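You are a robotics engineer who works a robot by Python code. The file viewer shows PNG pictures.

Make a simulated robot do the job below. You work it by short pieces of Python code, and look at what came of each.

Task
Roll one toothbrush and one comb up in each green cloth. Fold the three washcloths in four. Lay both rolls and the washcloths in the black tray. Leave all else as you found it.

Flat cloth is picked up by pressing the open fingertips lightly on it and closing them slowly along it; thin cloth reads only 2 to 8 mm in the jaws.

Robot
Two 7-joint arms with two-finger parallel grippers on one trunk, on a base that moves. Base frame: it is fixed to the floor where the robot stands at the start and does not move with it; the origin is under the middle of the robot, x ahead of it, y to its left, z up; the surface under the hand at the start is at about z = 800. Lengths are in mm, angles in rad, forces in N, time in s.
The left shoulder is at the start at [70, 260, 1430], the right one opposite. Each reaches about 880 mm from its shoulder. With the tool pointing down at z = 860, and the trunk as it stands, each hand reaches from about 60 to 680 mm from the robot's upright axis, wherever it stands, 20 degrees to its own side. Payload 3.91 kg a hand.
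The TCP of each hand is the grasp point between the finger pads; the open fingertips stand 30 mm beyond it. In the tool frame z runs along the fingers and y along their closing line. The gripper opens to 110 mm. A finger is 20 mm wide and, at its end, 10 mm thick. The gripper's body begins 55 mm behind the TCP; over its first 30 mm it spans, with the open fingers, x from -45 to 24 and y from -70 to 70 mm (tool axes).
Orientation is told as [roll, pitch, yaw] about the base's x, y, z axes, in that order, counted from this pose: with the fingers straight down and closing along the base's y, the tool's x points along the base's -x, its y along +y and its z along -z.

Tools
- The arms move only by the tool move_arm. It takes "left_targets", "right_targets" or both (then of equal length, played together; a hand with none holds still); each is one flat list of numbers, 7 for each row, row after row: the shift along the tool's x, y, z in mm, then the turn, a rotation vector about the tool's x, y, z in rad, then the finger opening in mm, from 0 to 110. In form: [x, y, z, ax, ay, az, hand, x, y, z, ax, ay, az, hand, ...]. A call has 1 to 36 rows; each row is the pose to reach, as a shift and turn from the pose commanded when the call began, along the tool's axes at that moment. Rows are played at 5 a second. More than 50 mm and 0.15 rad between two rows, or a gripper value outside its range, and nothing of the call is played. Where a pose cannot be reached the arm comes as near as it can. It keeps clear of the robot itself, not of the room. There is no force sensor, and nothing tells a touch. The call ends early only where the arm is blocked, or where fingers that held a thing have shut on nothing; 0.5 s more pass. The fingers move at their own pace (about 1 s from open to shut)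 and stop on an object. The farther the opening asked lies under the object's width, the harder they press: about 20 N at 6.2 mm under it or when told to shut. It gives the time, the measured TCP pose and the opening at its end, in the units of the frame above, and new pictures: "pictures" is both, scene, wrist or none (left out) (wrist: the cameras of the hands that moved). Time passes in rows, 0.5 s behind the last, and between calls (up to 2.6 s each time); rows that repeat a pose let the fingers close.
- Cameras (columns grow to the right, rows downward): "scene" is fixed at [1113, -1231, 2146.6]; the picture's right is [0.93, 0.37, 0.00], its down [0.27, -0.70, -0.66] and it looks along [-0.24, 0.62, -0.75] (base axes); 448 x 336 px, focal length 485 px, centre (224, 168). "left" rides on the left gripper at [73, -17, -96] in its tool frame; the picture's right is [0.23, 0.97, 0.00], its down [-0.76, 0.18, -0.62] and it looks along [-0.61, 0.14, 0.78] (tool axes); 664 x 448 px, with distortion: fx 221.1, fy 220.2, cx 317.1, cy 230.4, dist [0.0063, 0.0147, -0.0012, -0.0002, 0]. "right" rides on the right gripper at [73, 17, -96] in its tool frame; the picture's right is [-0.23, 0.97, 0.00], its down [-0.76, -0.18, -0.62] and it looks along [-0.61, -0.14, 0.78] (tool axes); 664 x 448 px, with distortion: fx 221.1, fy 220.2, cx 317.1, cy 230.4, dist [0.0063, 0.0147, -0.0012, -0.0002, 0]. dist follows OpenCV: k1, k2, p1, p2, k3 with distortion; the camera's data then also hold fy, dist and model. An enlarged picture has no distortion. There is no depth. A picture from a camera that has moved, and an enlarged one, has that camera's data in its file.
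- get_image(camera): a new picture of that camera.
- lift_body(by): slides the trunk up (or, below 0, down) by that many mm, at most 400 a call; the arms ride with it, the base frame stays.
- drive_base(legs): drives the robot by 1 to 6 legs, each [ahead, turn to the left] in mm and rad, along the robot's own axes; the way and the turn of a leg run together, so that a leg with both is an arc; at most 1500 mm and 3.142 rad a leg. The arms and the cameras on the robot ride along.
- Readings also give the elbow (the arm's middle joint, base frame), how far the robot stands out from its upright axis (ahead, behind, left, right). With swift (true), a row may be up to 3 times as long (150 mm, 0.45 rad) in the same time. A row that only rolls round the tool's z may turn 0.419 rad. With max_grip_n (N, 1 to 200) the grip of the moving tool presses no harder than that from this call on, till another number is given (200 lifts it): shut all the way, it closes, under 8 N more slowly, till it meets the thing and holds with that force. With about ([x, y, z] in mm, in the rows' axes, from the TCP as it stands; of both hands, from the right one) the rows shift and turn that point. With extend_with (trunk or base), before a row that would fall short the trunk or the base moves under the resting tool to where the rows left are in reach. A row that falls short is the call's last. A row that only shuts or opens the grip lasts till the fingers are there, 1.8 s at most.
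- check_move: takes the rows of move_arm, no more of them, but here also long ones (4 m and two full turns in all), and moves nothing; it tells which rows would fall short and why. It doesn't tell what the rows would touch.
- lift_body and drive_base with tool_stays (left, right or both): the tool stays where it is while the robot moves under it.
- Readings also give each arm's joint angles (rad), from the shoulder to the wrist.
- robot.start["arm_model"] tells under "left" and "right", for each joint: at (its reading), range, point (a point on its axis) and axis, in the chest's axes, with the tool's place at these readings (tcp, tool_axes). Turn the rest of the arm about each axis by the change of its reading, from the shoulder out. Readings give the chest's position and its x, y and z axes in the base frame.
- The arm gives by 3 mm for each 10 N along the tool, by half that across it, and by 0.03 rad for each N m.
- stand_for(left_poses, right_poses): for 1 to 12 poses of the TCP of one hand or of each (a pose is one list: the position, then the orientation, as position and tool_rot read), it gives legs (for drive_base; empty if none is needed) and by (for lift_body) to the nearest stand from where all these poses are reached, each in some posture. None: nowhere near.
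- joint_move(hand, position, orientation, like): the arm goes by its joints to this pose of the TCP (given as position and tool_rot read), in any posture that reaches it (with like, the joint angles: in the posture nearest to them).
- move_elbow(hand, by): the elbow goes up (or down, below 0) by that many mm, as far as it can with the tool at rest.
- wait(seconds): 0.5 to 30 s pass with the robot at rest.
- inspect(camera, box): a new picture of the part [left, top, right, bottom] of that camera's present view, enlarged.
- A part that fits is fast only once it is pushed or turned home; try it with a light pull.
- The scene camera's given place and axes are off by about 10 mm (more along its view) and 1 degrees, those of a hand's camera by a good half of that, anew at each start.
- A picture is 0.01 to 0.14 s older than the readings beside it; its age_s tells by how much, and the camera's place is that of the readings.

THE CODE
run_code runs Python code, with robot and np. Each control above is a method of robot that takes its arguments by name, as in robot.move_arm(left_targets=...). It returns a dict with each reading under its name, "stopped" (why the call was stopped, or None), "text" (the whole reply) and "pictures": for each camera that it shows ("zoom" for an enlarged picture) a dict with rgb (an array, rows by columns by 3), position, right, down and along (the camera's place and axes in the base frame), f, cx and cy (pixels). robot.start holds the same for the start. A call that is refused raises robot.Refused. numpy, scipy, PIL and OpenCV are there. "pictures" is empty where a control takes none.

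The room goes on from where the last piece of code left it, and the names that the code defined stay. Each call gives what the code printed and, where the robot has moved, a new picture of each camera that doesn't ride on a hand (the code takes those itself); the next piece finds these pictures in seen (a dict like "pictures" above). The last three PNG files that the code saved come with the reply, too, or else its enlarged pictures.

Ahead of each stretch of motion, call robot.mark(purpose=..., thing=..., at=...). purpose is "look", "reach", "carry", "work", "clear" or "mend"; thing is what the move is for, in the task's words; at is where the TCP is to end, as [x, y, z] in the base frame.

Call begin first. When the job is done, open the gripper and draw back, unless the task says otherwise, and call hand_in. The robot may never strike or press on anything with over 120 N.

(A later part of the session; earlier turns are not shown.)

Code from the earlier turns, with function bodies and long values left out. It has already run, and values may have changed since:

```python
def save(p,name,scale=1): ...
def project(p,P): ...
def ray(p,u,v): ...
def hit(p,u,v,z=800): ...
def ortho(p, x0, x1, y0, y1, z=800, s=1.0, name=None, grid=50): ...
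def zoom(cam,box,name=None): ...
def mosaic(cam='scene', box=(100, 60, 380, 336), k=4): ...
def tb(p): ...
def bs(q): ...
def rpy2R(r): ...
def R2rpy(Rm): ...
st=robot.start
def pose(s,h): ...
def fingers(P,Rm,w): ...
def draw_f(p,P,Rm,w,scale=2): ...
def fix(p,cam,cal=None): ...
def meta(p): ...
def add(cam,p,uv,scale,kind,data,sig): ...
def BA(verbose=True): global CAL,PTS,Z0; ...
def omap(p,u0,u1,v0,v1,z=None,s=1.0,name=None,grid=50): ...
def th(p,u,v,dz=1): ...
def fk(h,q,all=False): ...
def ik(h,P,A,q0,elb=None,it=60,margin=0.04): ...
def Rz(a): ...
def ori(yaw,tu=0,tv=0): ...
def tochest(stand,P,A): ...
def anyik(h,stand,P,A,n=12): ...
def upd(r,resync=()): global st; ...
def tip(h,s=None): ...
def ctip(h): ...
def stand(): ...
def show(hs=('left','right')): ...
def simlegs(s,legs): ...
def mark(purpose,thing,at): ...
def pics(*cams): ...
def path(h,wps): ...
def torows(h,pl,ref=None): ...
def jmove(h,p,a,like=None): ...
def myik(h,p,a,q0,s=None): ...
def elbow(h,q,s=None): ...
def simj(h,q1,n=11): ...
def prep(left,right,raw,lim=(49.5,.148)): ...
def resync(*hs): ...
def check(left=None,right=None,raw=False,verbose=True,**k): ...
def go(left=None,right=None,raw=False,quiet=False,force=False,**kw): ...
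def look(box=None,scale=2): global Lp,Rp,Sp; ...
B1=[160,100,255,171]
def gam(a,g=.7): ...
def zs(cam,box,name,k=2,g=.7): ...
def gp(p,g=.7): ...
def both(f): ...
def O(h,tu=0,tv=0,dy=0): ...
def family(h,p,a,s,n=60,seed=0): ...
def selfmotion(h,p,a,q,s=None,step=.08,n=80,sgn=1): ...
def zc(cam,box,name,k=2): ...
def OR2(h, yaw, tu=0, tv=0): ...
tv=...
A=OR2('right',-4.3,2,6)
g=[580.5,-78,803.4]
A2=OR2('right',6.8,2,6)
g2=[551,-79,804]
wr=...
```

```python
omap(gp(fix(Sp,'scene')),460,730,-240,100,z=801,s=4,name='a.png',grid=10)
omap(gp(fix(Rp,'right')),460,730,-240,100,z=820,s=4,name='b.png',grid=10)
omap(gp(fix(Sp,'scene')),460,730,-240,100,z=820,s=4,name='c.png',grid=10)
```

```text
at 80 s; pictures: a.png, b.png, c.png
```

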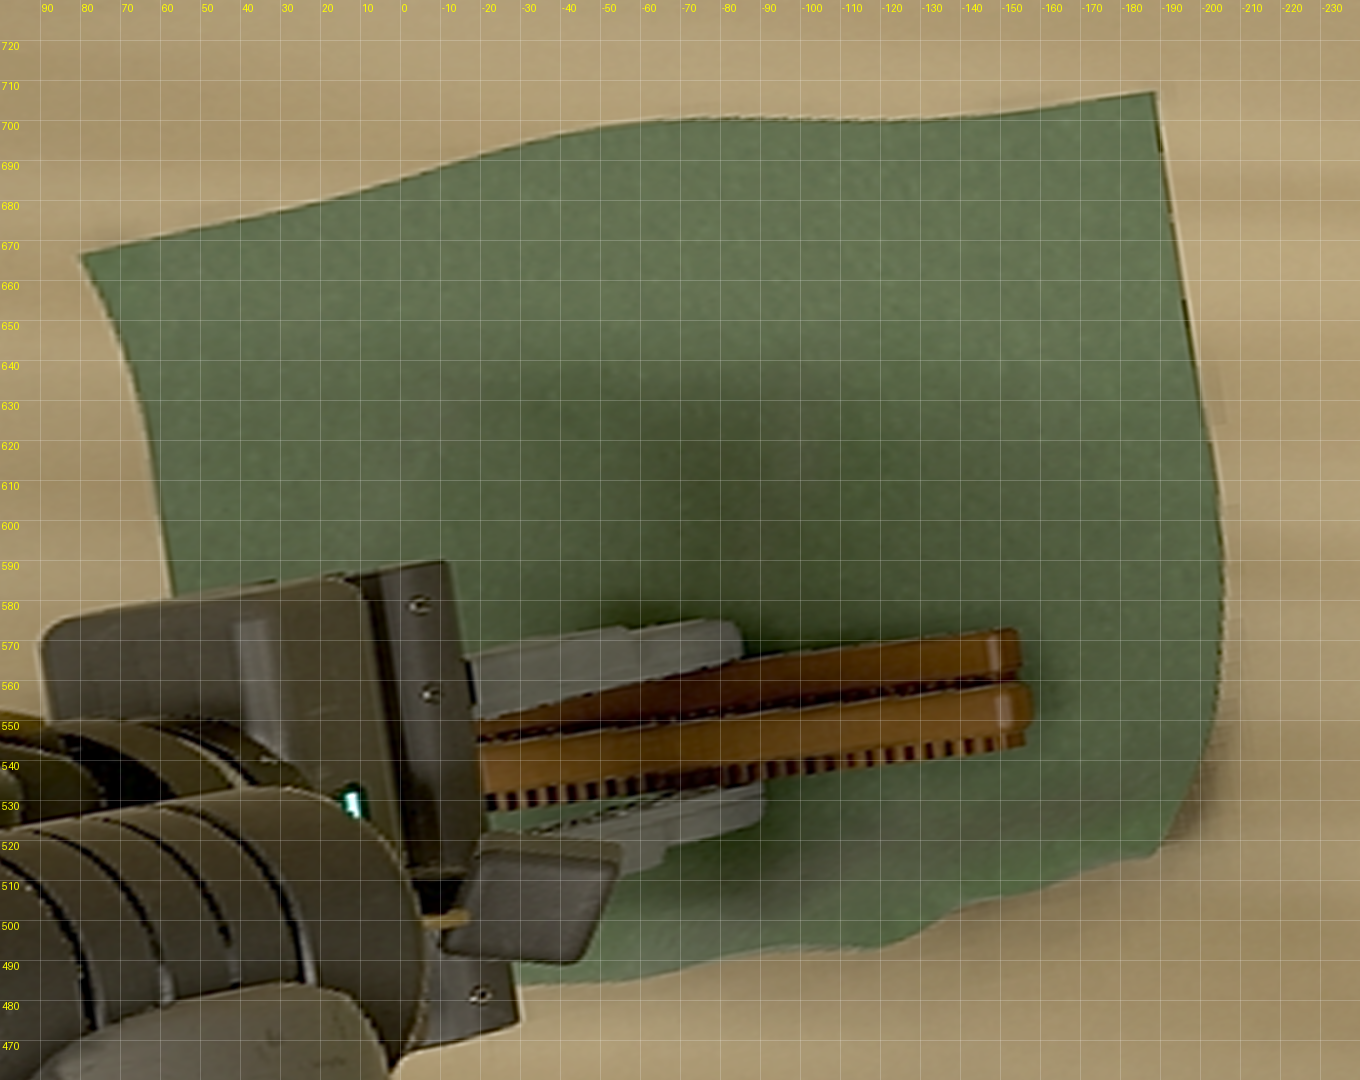

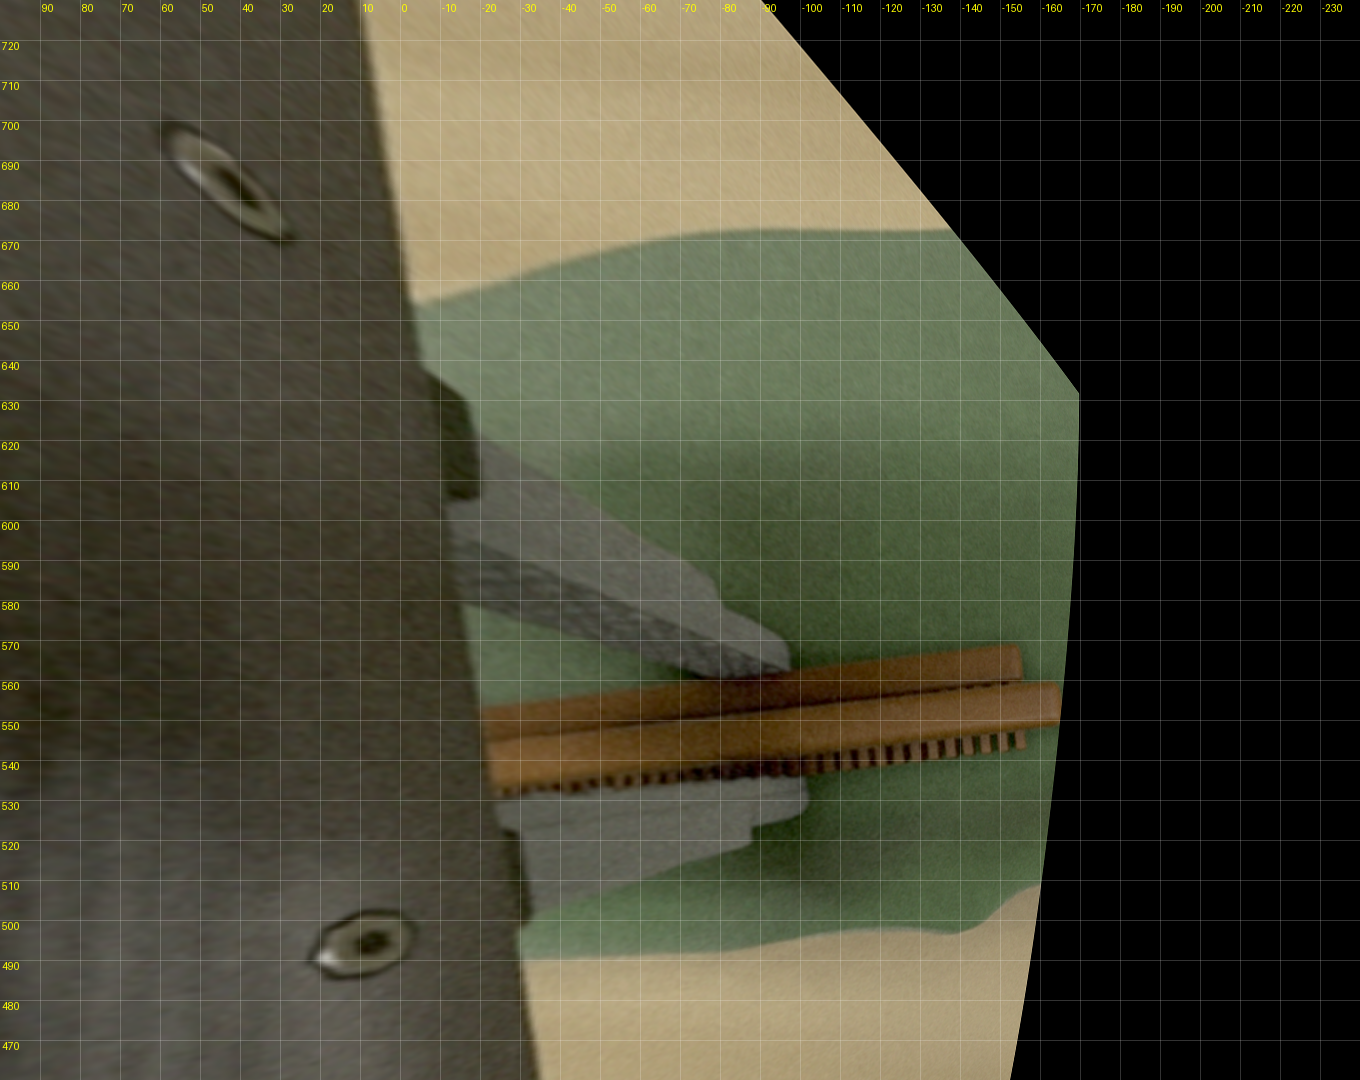

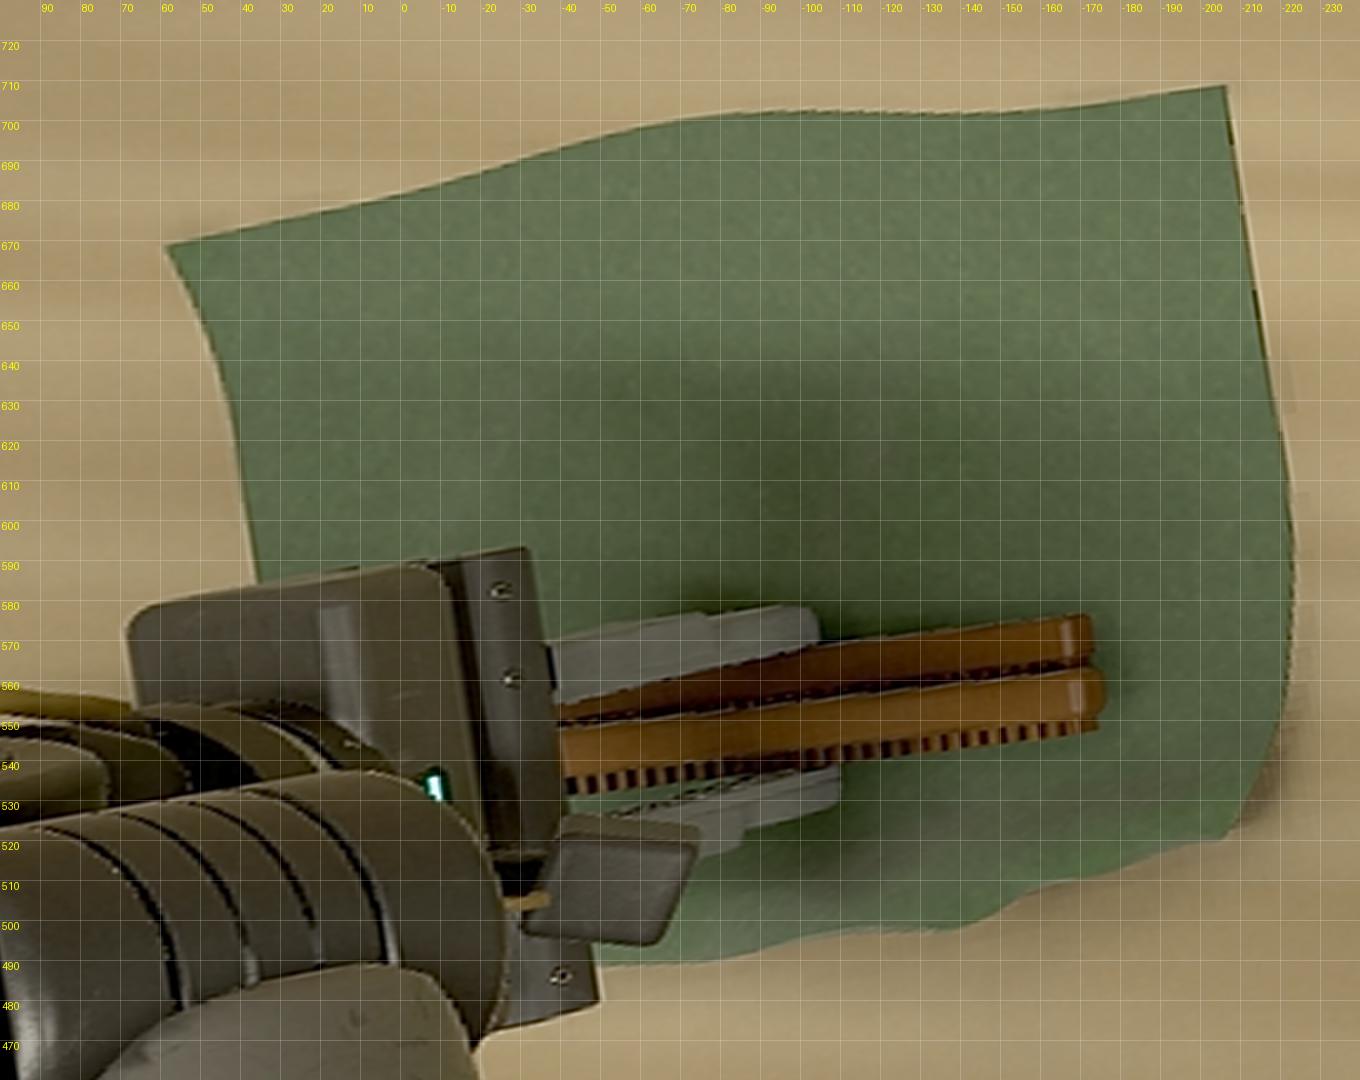

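```python
mark('mend','green cloth',[513,-175,865])
wr=[([551,-79,804],OR2('right',6.8,2,6),40,1),([551,-79,804],OR2('right',6.8,2,6),40,1),([549,-85,836],OR2('right',7,2,5),36,2),([513,-172,838],OR2('right',12,0,0),28,4)]
wl=[([500,27,807],O('left',12,-8),16,1),([500,27,807],O('left',12,-8),18,1),([495,30,838],O('left',8,-5),26,2),([487,14,840],OR2('left',6,0,0),28,4)]
go(wl,wr)
look(B1)
```

```text
8 rows: right hand would fall short: row 7 (row 7: the arm would meet the robot's body; short by 27.0 mm and 0.035 rad; another posture of the arm reaches the last pose; with extend_with the robot looks for a place from which the rows are in reach)
Traceback (most recent call last):
  File "code59", line 5, in <module>
    go(wl,wr)
    ~~^^^^^^^
  File "code25", line 16, in go
    check(pls.get('left'),pls.get('right'),True); raise RuntimeError('not in reach, nothing moved')
                                                  ^^^^^^^^^^^^^^^^^^^^^^^^^^^^^^^^^^^^^^^^^^^^^^^^^
RuntimeError: not in reach, nothing moved
at 80 s; pictures: scene
```

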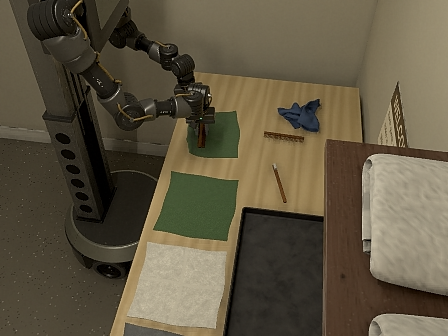

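```python
wr=[([551,-79,804],OR2('right',6.8,2,6),40,1),([551,-79,804],OR2('right',6.8,2,6),40,1),([549,-85,836],OR2('right',7,5,6),36,2),([513,-172,838],OR2('right',10,5,2),28,5)]
wl=[([500,27,807],O('left',12,-8),16,1),([500,27,807],O('left',12,-8),18,1),([495,30,838],O('left',8,-5),26,2),([487,14,840],OR2('left',6,5,0),28,5)]
go(wl,wr)
look(B1)
```

```text
left tip [487.2  13.9 840.5] err [ 0.2 -0.1  0.5] rot err [ 0.  -0.2 -0.1] w 26.3 q [-0.05  0.08 -0.54  1.78 -0.19 -1.63 -0.7 ] elb [ 215.  191. 1051.]
right tip [ 511.3 -173.3  838.5] err [-1.7 -1.3  0.5] rot err [-0.   0.1  0.1] w 29.6 q [ 0.06 -0.09 -0.21  1.6  -1.18 -1.61 -0.38] elb [ 249. -305. 1056.]
t 87.2 stand [ 131.   -82.1   -1.2 1430.2]
wall s 17.7
at 87 s; pictures: scene, a.png, b.png, c.png
```

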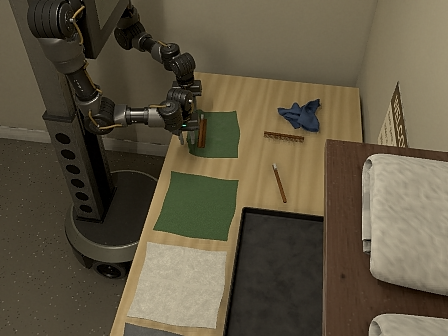

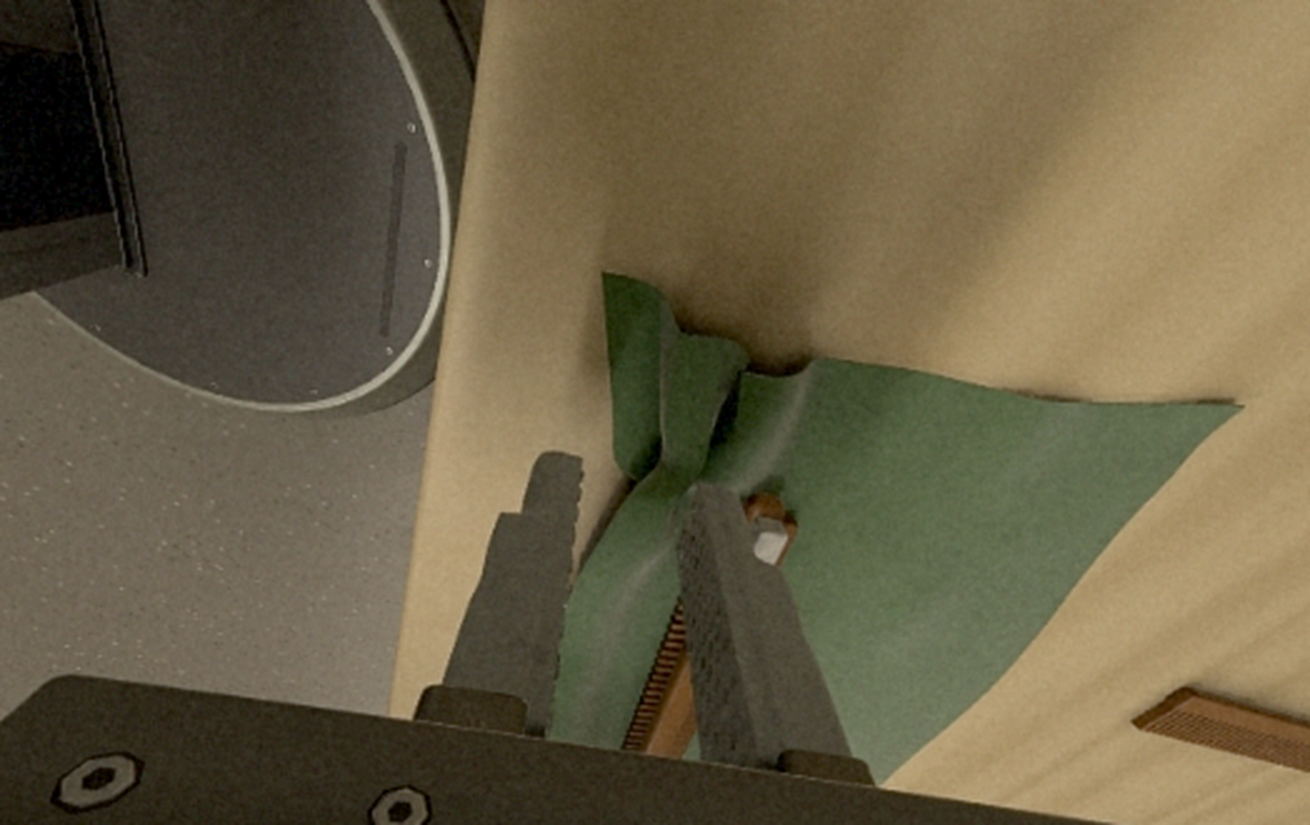

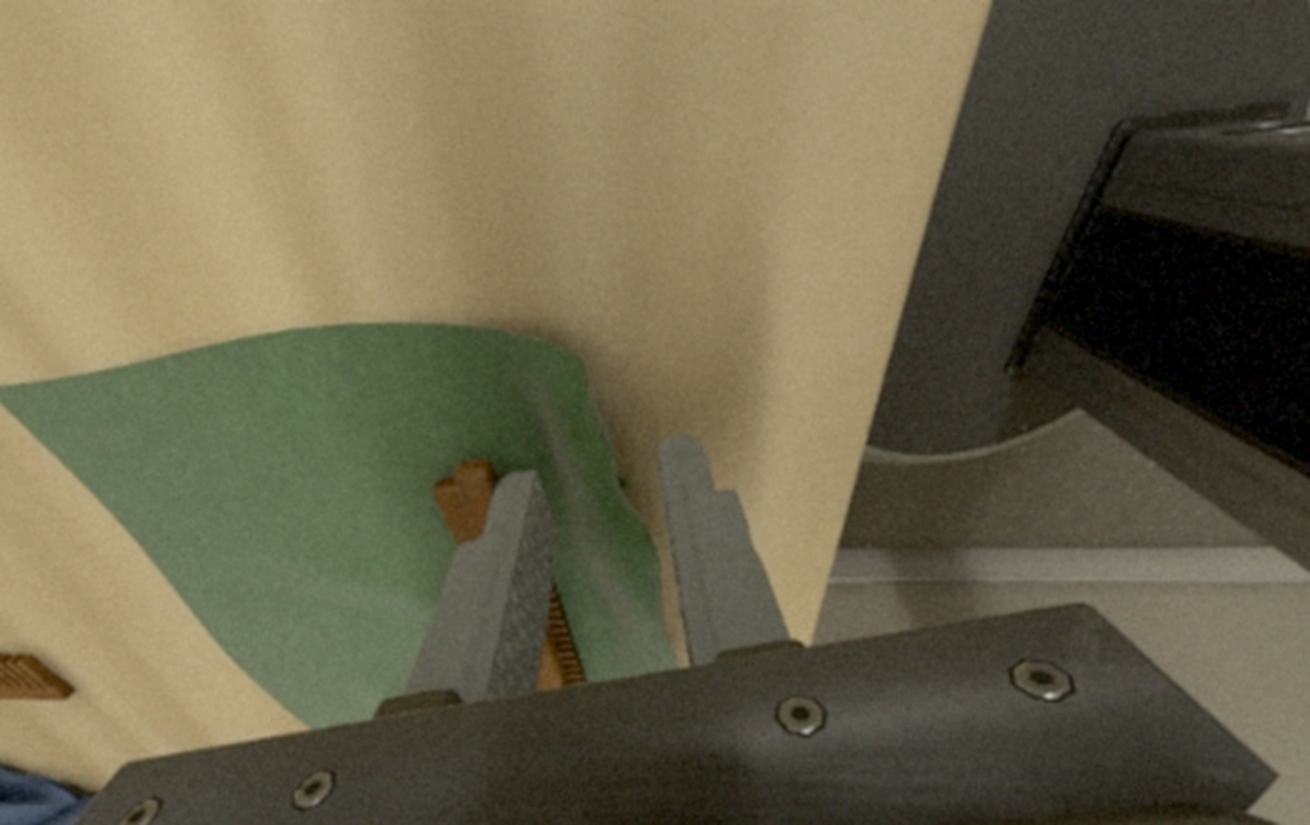

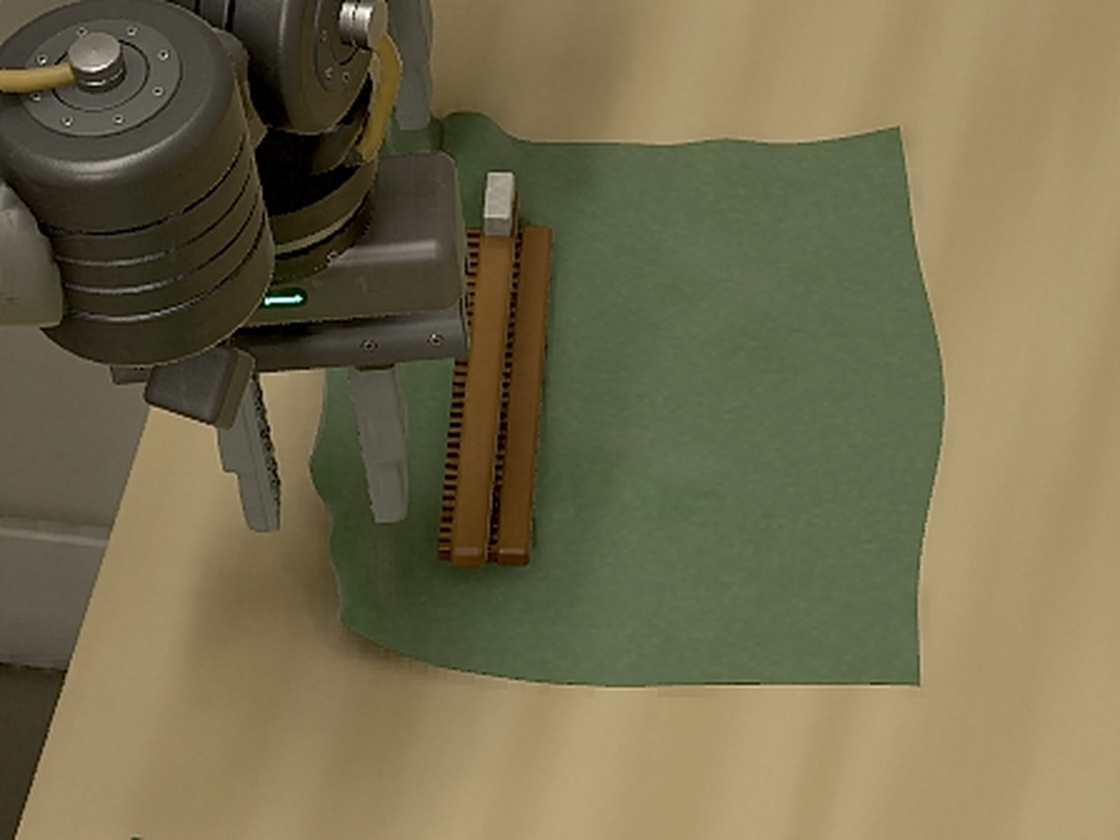

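```python
zl=zs('left',[270,90,440,300],'a.png',2,.55); zr=zs('right',[250,110,420,300],'b.png',2,.6)
omap(gp(fix(zl,'left'),.55),460,570,-80,90,z=812,s=7,name='c.png',grid=10);
```

```text
at 87 s; pictures: a.png, b.png, c.png
```

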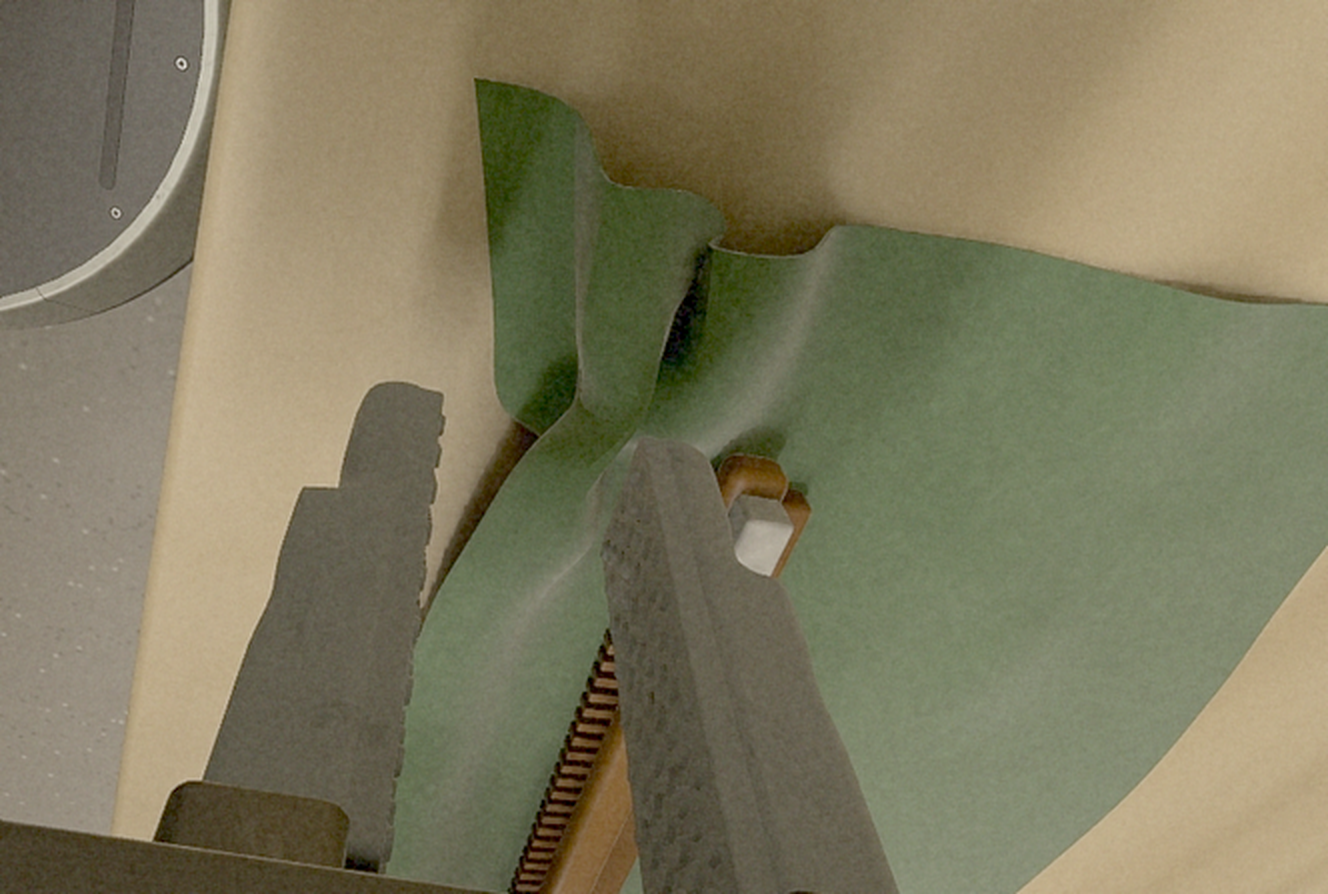

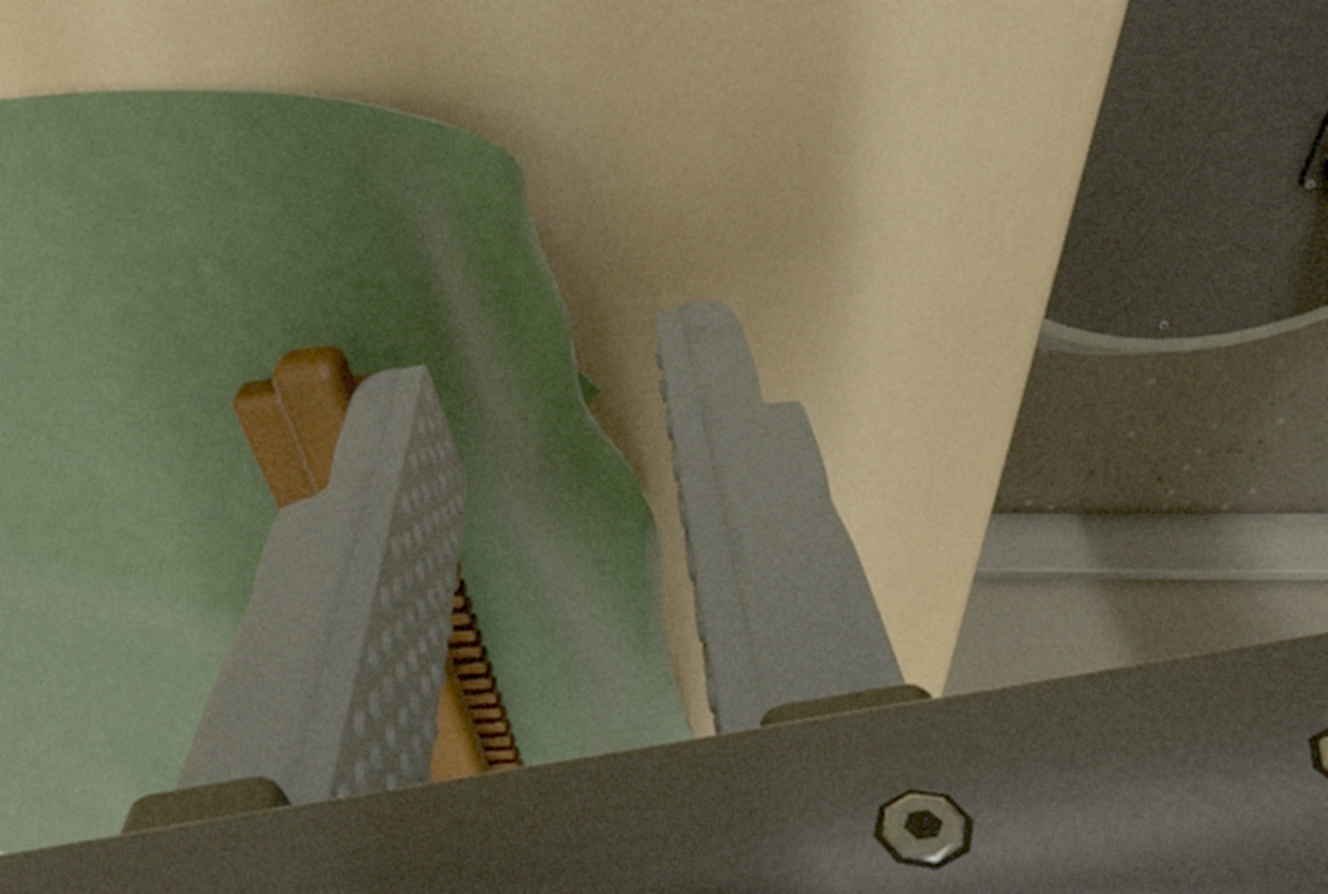

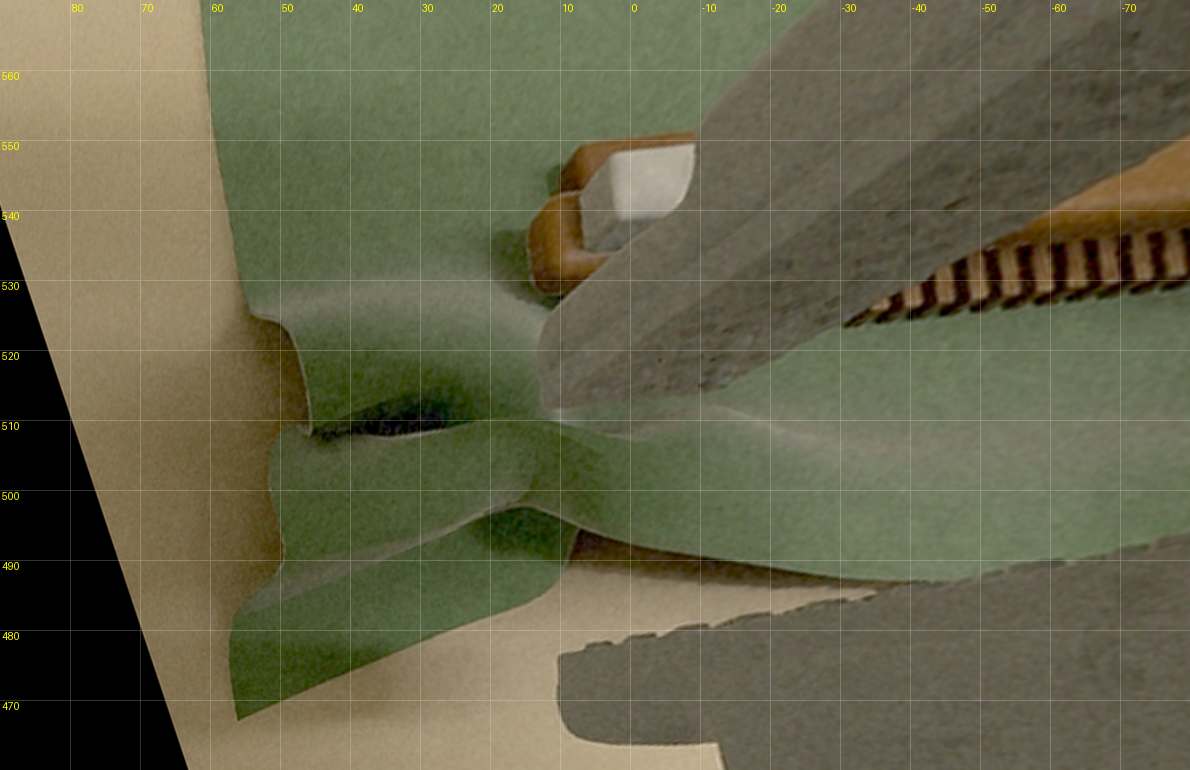

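```python
mark('work','green cloth',[494,-8,838])
Al=OR2('left',0,5,0); Ar=OR2('right',10,5,2)
wl=[([493,-6,824],Al,26,2),([494,-8,807],Al,26,2),([494,-8,807],Al,24,1),([494,-8,807],Al,0,4),([494,-8,807],Al,0,1)]
wr=[([515,-175,824],Ar,26,2),([516,-175,808],Ar,26,2),([516,-175,808],Ar,24,1),([516,-175,808],Ar,0,4),([516,-175,808],Ar,0,1)]
go(wl,wr,max_grip_n=20)
look(B1)
```

```text
left tip [495.1  -8.  807.8] err [1.1 0.  0.8] rot err [-0.1 -0.3 -0.1] w 2.6 q [ 0.    0.08 -0.61  1.63 -0.22 -1.52 -0.72] elb [ 235.  187. 1052.]
right tip [ 515.3 -174.9  808.3] err [-0.7  0.1  0.3] rot err [-0.   0.1  0.1] w 1.8 q [ 0.13  0.05 -0.43  1.5  -1.04 -1.44 -0.3 ] elb [ 272. -351. 1059.]
t 90.5 stand [ 131.5  -82.    -1.2 1430.3]
wall s 10.1
at 91 s; pictures: scene, a.png, b.png, c.png
```

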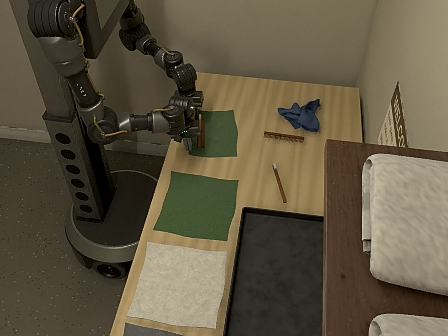

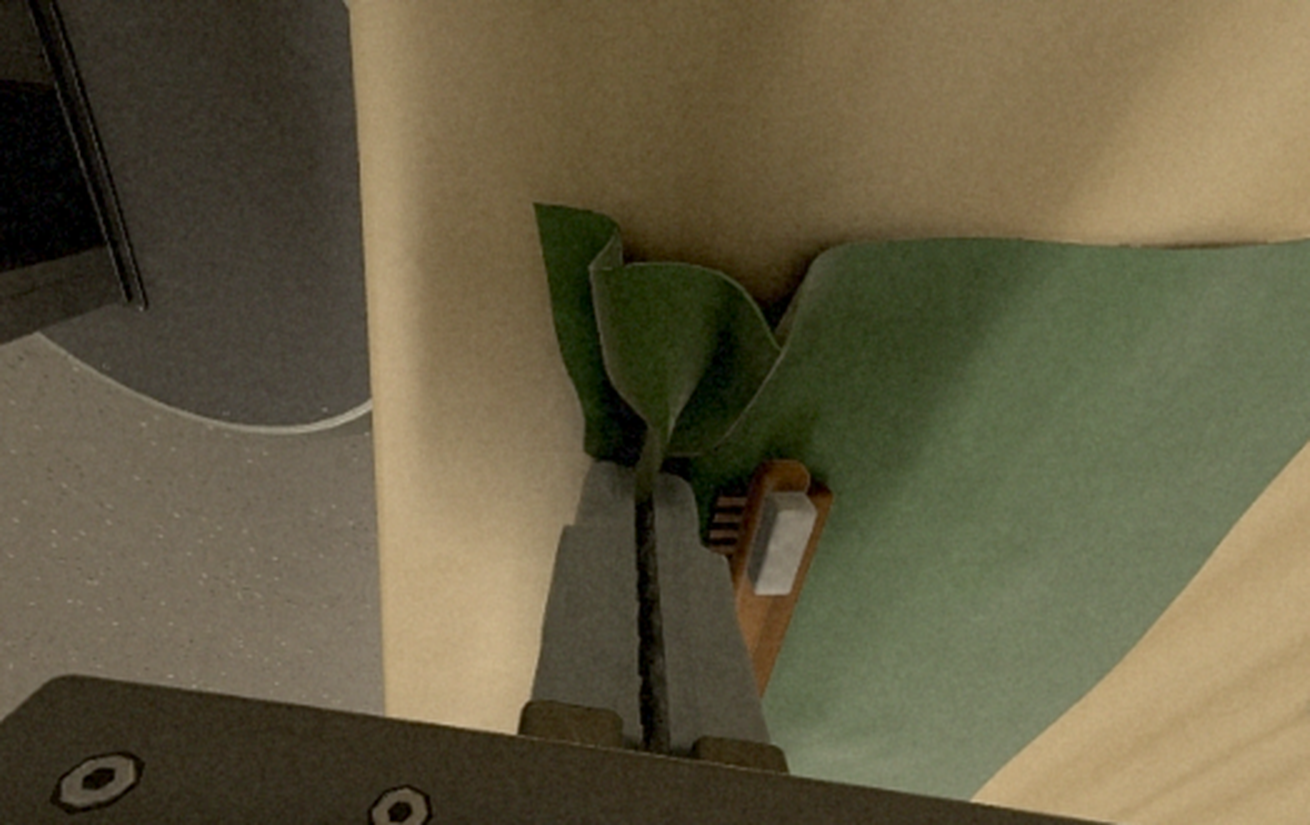

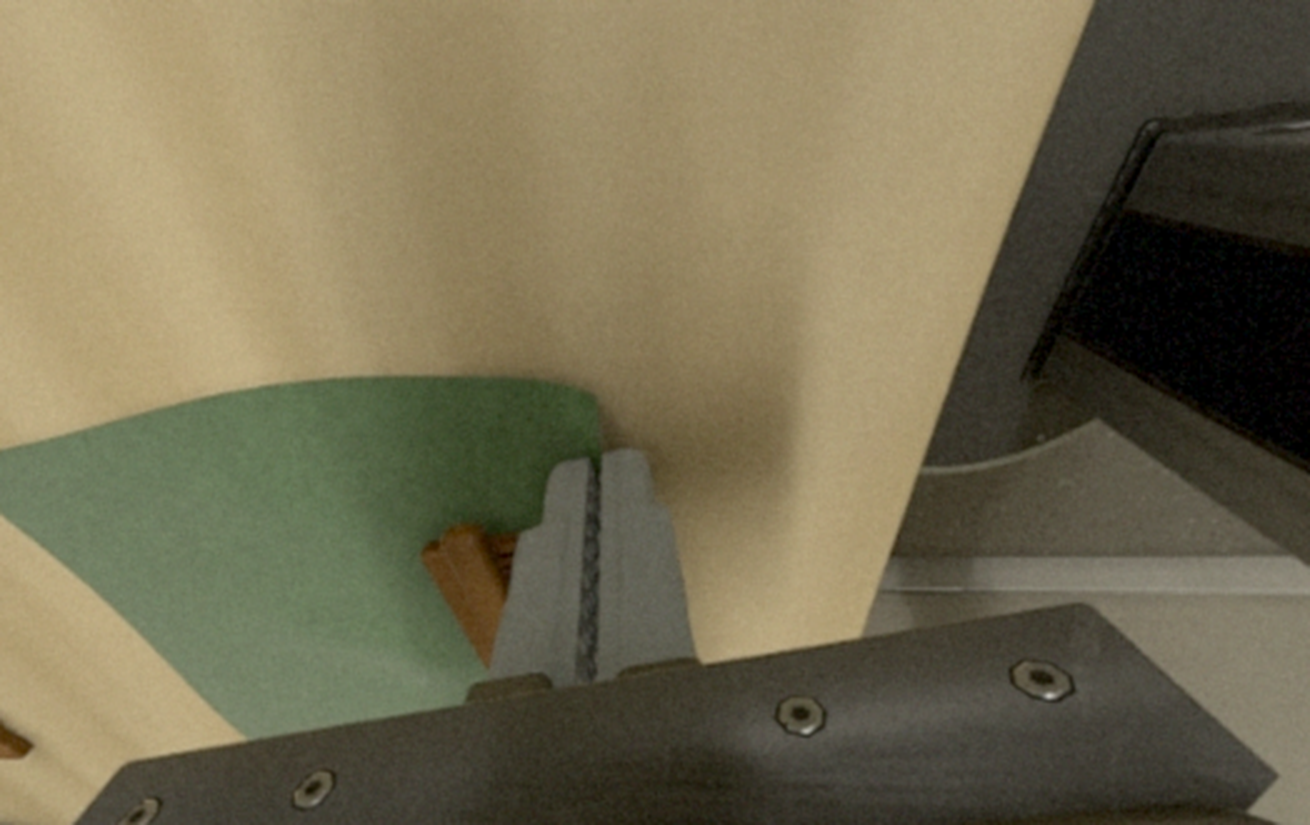

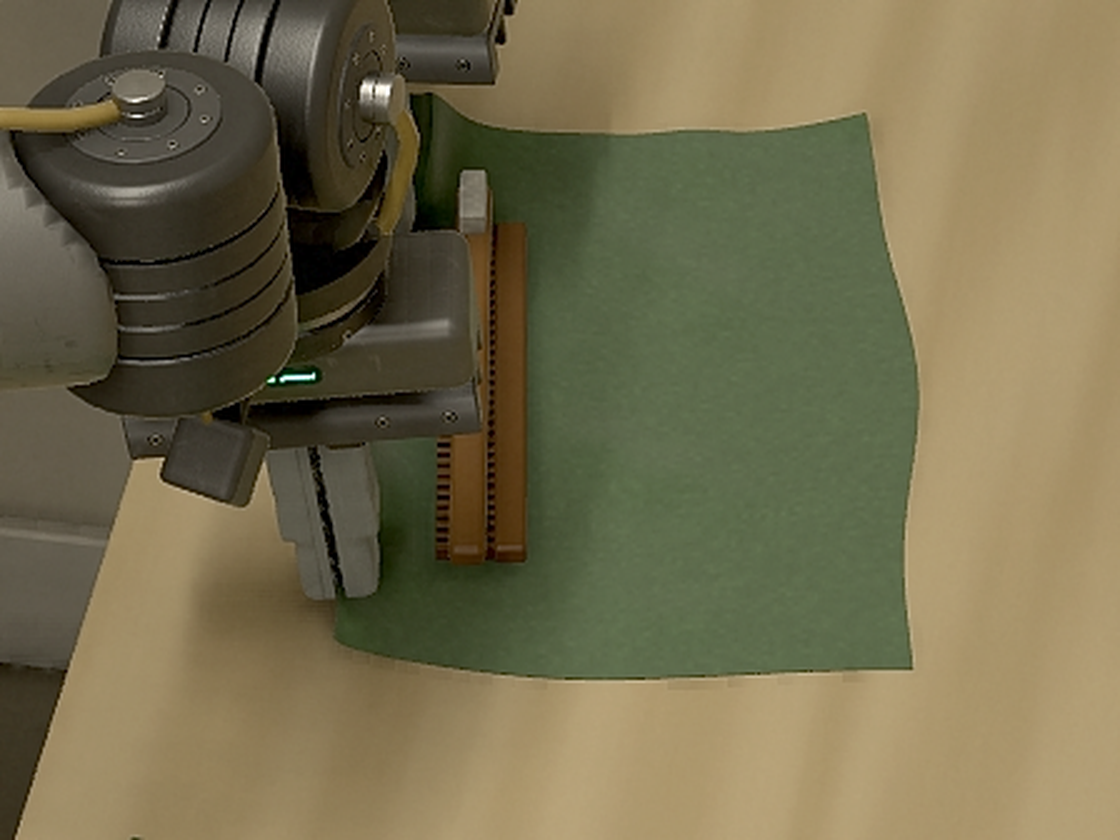

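```python
zl=zs('left',[290,120,370,300],'a.png',2,.45); zr=zs('right',[270,140,350,300],'b.png',2,.5)
for q,h in ((zl,'left'),(zr,'right')):
    P,A=pose(st,h)
    print(h,[(d,np.round(project(fix(q,h),P+A@np.array([10,0,30-d]))*2).tolist()) for d in (0,10,20,30)])
omap(gp(fix(Sp,'scene')),460,730,-240,100,z=809,s=4,name='c.png',grid=10);
```

```text
left [(0, [650.0, 347.0]), (10, [652.0, 390.0]), (20, [655.0, 440.0]), (30, [657.0, 496.0])]
right [(0, [649.0, 230.0]), (10, [647.0, 272.0]), (20, [645.0, 320.0]), (30, [642.0, 375.0])]
at 91 s; pictures: a.png, b.png, c.png
```

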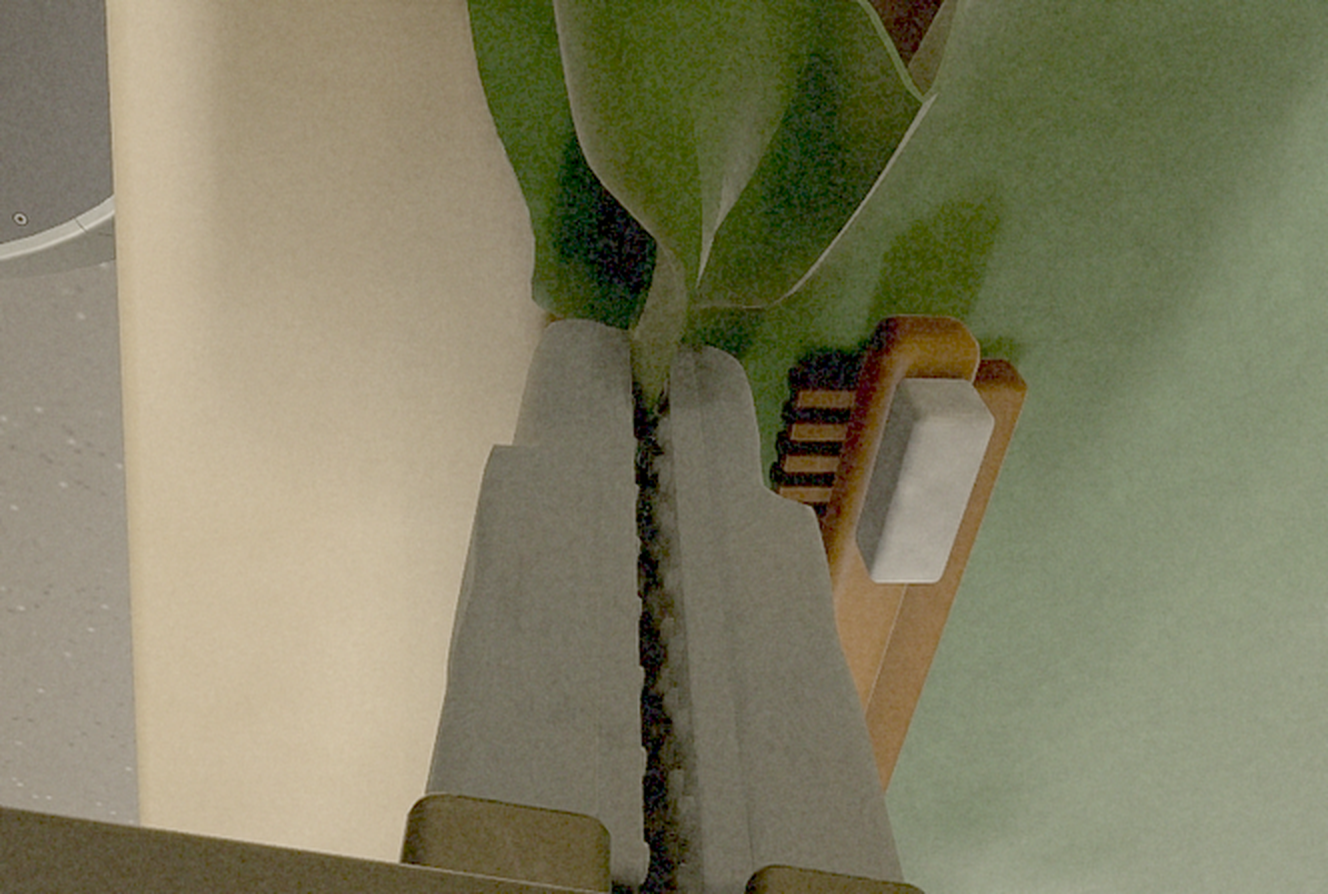

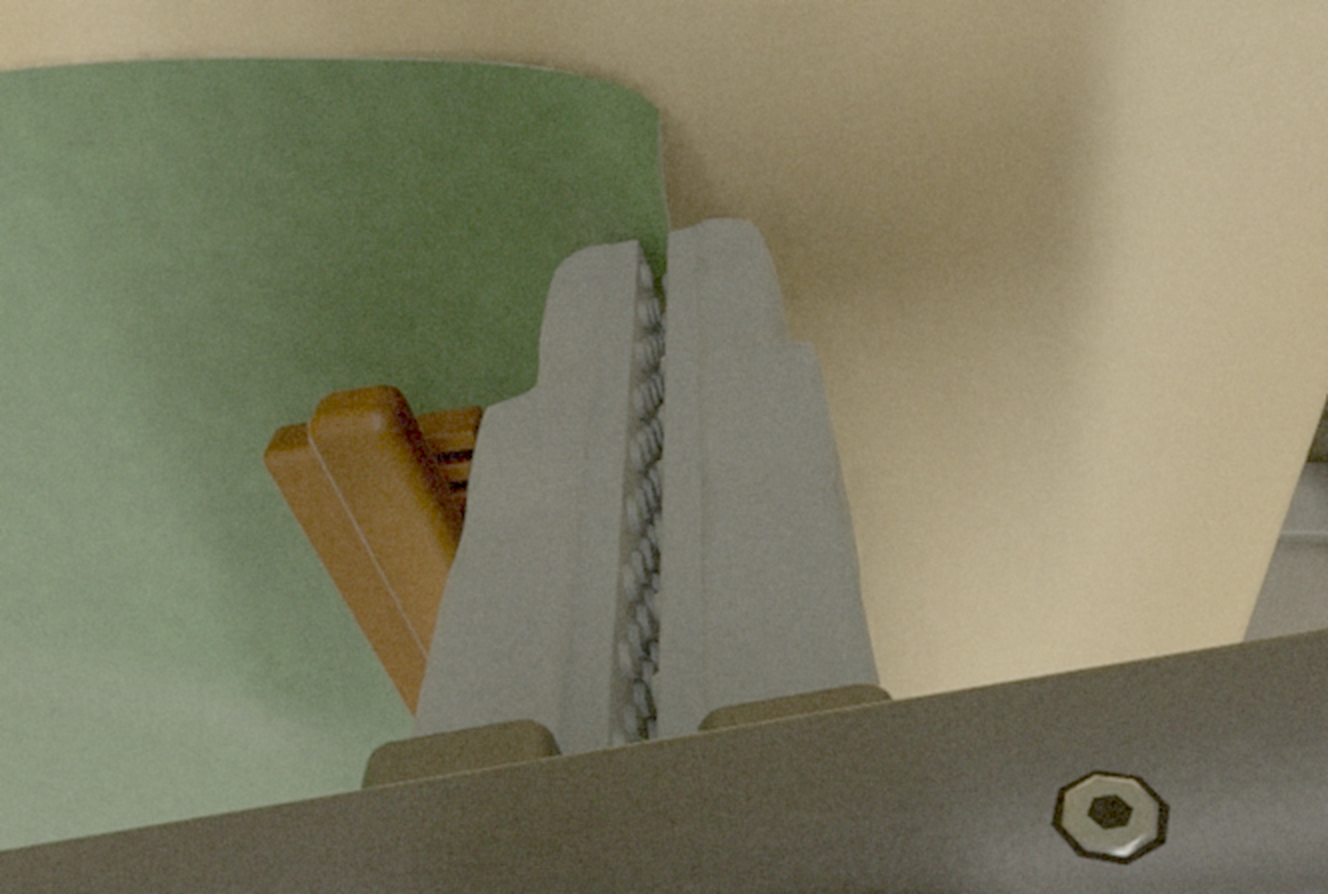

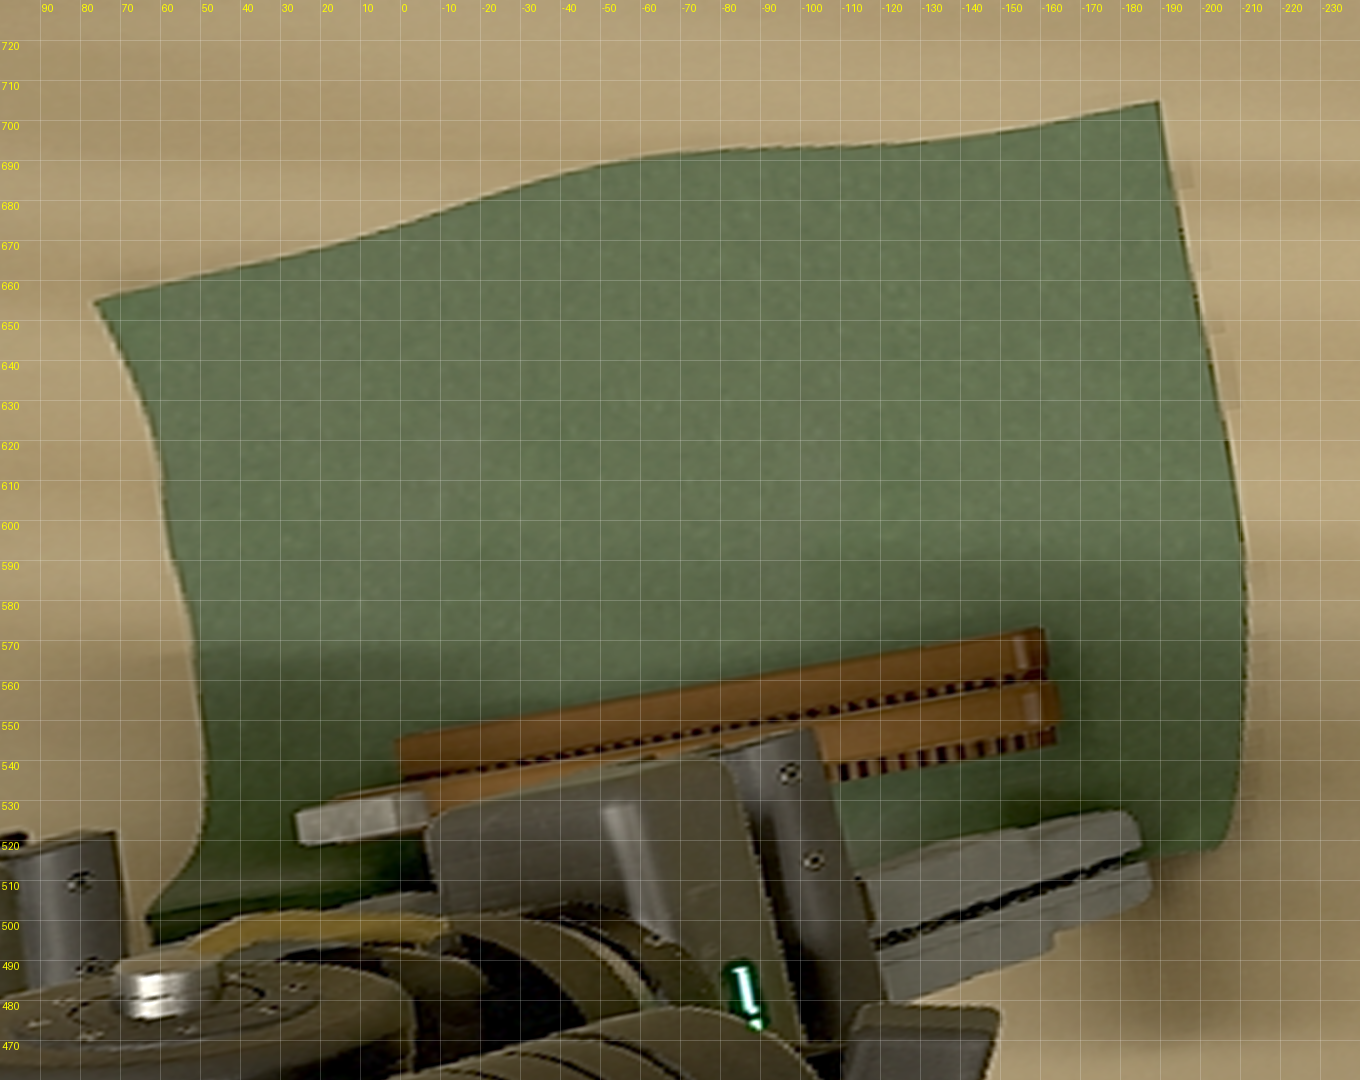

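```python
for tu in (60,75,90):
    wl,wr=both(lambda h,s:[([440,-79+85*s,840],O(h,20),0,3),([395,-79+85*s,815],O(h,tu),0,6),([430,-79+85*s,800],O(h,tu),0,2),([480,-79+85*s,860],O(h,tu-15),0,3),([560,-79+85*s,825],O(h,3),0,6)])
    print(tu,end=' '); check(wl,wr)
    f=family('left',[400,6,805],O('left',tu),stand(),20)
    if f: print(len(f),f[0][0].round(),f[0][1].round(2),f[-1][0].round(),f[-1][1].round(2))
```

```text
60 21 rows: every row is in reach
15 [ 158.  215. 1056.] [-0.13  0.18 -1.58  1.31  1.42 -0.37 -1.09] [  -1.   45. 1141.] [-0.7  -0.36 -0.07  1.52  0.02  0.22 -1.92]
75 25 rows: left hand would fall short: row 9, 10, 11, 12, 13, 14 (row 9: joint 3, 6 at its end (1 is at the shoulder); short by 3.0 mm and 0.052 rad; another posture of the arm reaches the last pose; with extend_with the robot looks for a place from which the rows are in reach)
right hand would fall short: row 10, 11, 12, 13 (row 10: joint 3, 6 at its end (1 is at the shoulder); short by 7.0 mm and 0.105 rad; another posture of the arm reaches the last pose; with extend_with the robot looks for a place from which the rows are in reach)
15 [ 128.  159. 1059.] [-0.22  0.03 -1.4   0.91  1.43  0.06 -0.88] [  22.   62. 1119.] [-0.62 -0.32 -0.03  1.26 -0.08  0.65 -1.92]
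90 31 rows: left hand would fall short: row 10, 11, 12, 13, 14, 15, 16, 17, 18, 19, 20 (row 10: joint 3, 6 at its end (1 is at the shoulder); short by 9.0 mm and 0.14 rad; another posture of the arm reaches the last pose; with extend_with the robot looks for a place from which the rows are in reach)
right hand would fall short: row 11, 12, 13, 14, 15, 16, 17, 18 (row 11: the arm would meet the robot's body; short by 6.0 mm and 0.105 rad; another posture of the arm reaches the last pose; with extend_with the robot looks for a place from which the rows are in reach)
16 [ 136.   57. 1077.] [-0.27 -0.29 -0.41  0.48  1.06  1.18 -0.94] [  74.   82. 1087.] [-0.45 -0.25 -0.06  0.89 -0.08  1.12 -1.89]
at 91 s; pictures: scene
```

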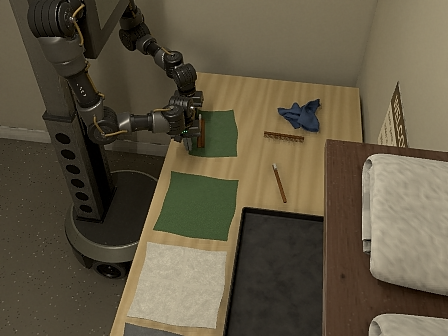

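```python
mark('work','green cloth',[506,-8,856])
wl=[([497,-8,818],Al,0,2),([507,-7,825],Al,0,2)]
wr=[([521,-175,821],Ar,0,2),([538,-175,829],Ar,0,2)]
go(wl,wr)
look(B1)
```

```text
left tip [507.3  -6.8 825.2] err [0.3 0.2 0.2] rot err [-0.1 -0.1 -0.1] w 2.1 q [ 0.01  0.05 -0.56  1.66 -0.24 -1.57 -0.75] elb [ 239.  178. 1052.]
right tip [ 536.5 -175.1  829. ] err [-1.5 -0.1  0. ] rot err [-0.   0.2  0.1] w 1.8 q [ 0.14 -0.04 -0.28  1.49 -1.13 -1.53 -0.35] elb [ 281. -323. 1061.]
t 91.8 stand [ 131.8  -81.7   -1.2 1430.2]
wall s 5.8
at 92 s; pictures: scene, a.png, b.png, c.png
```

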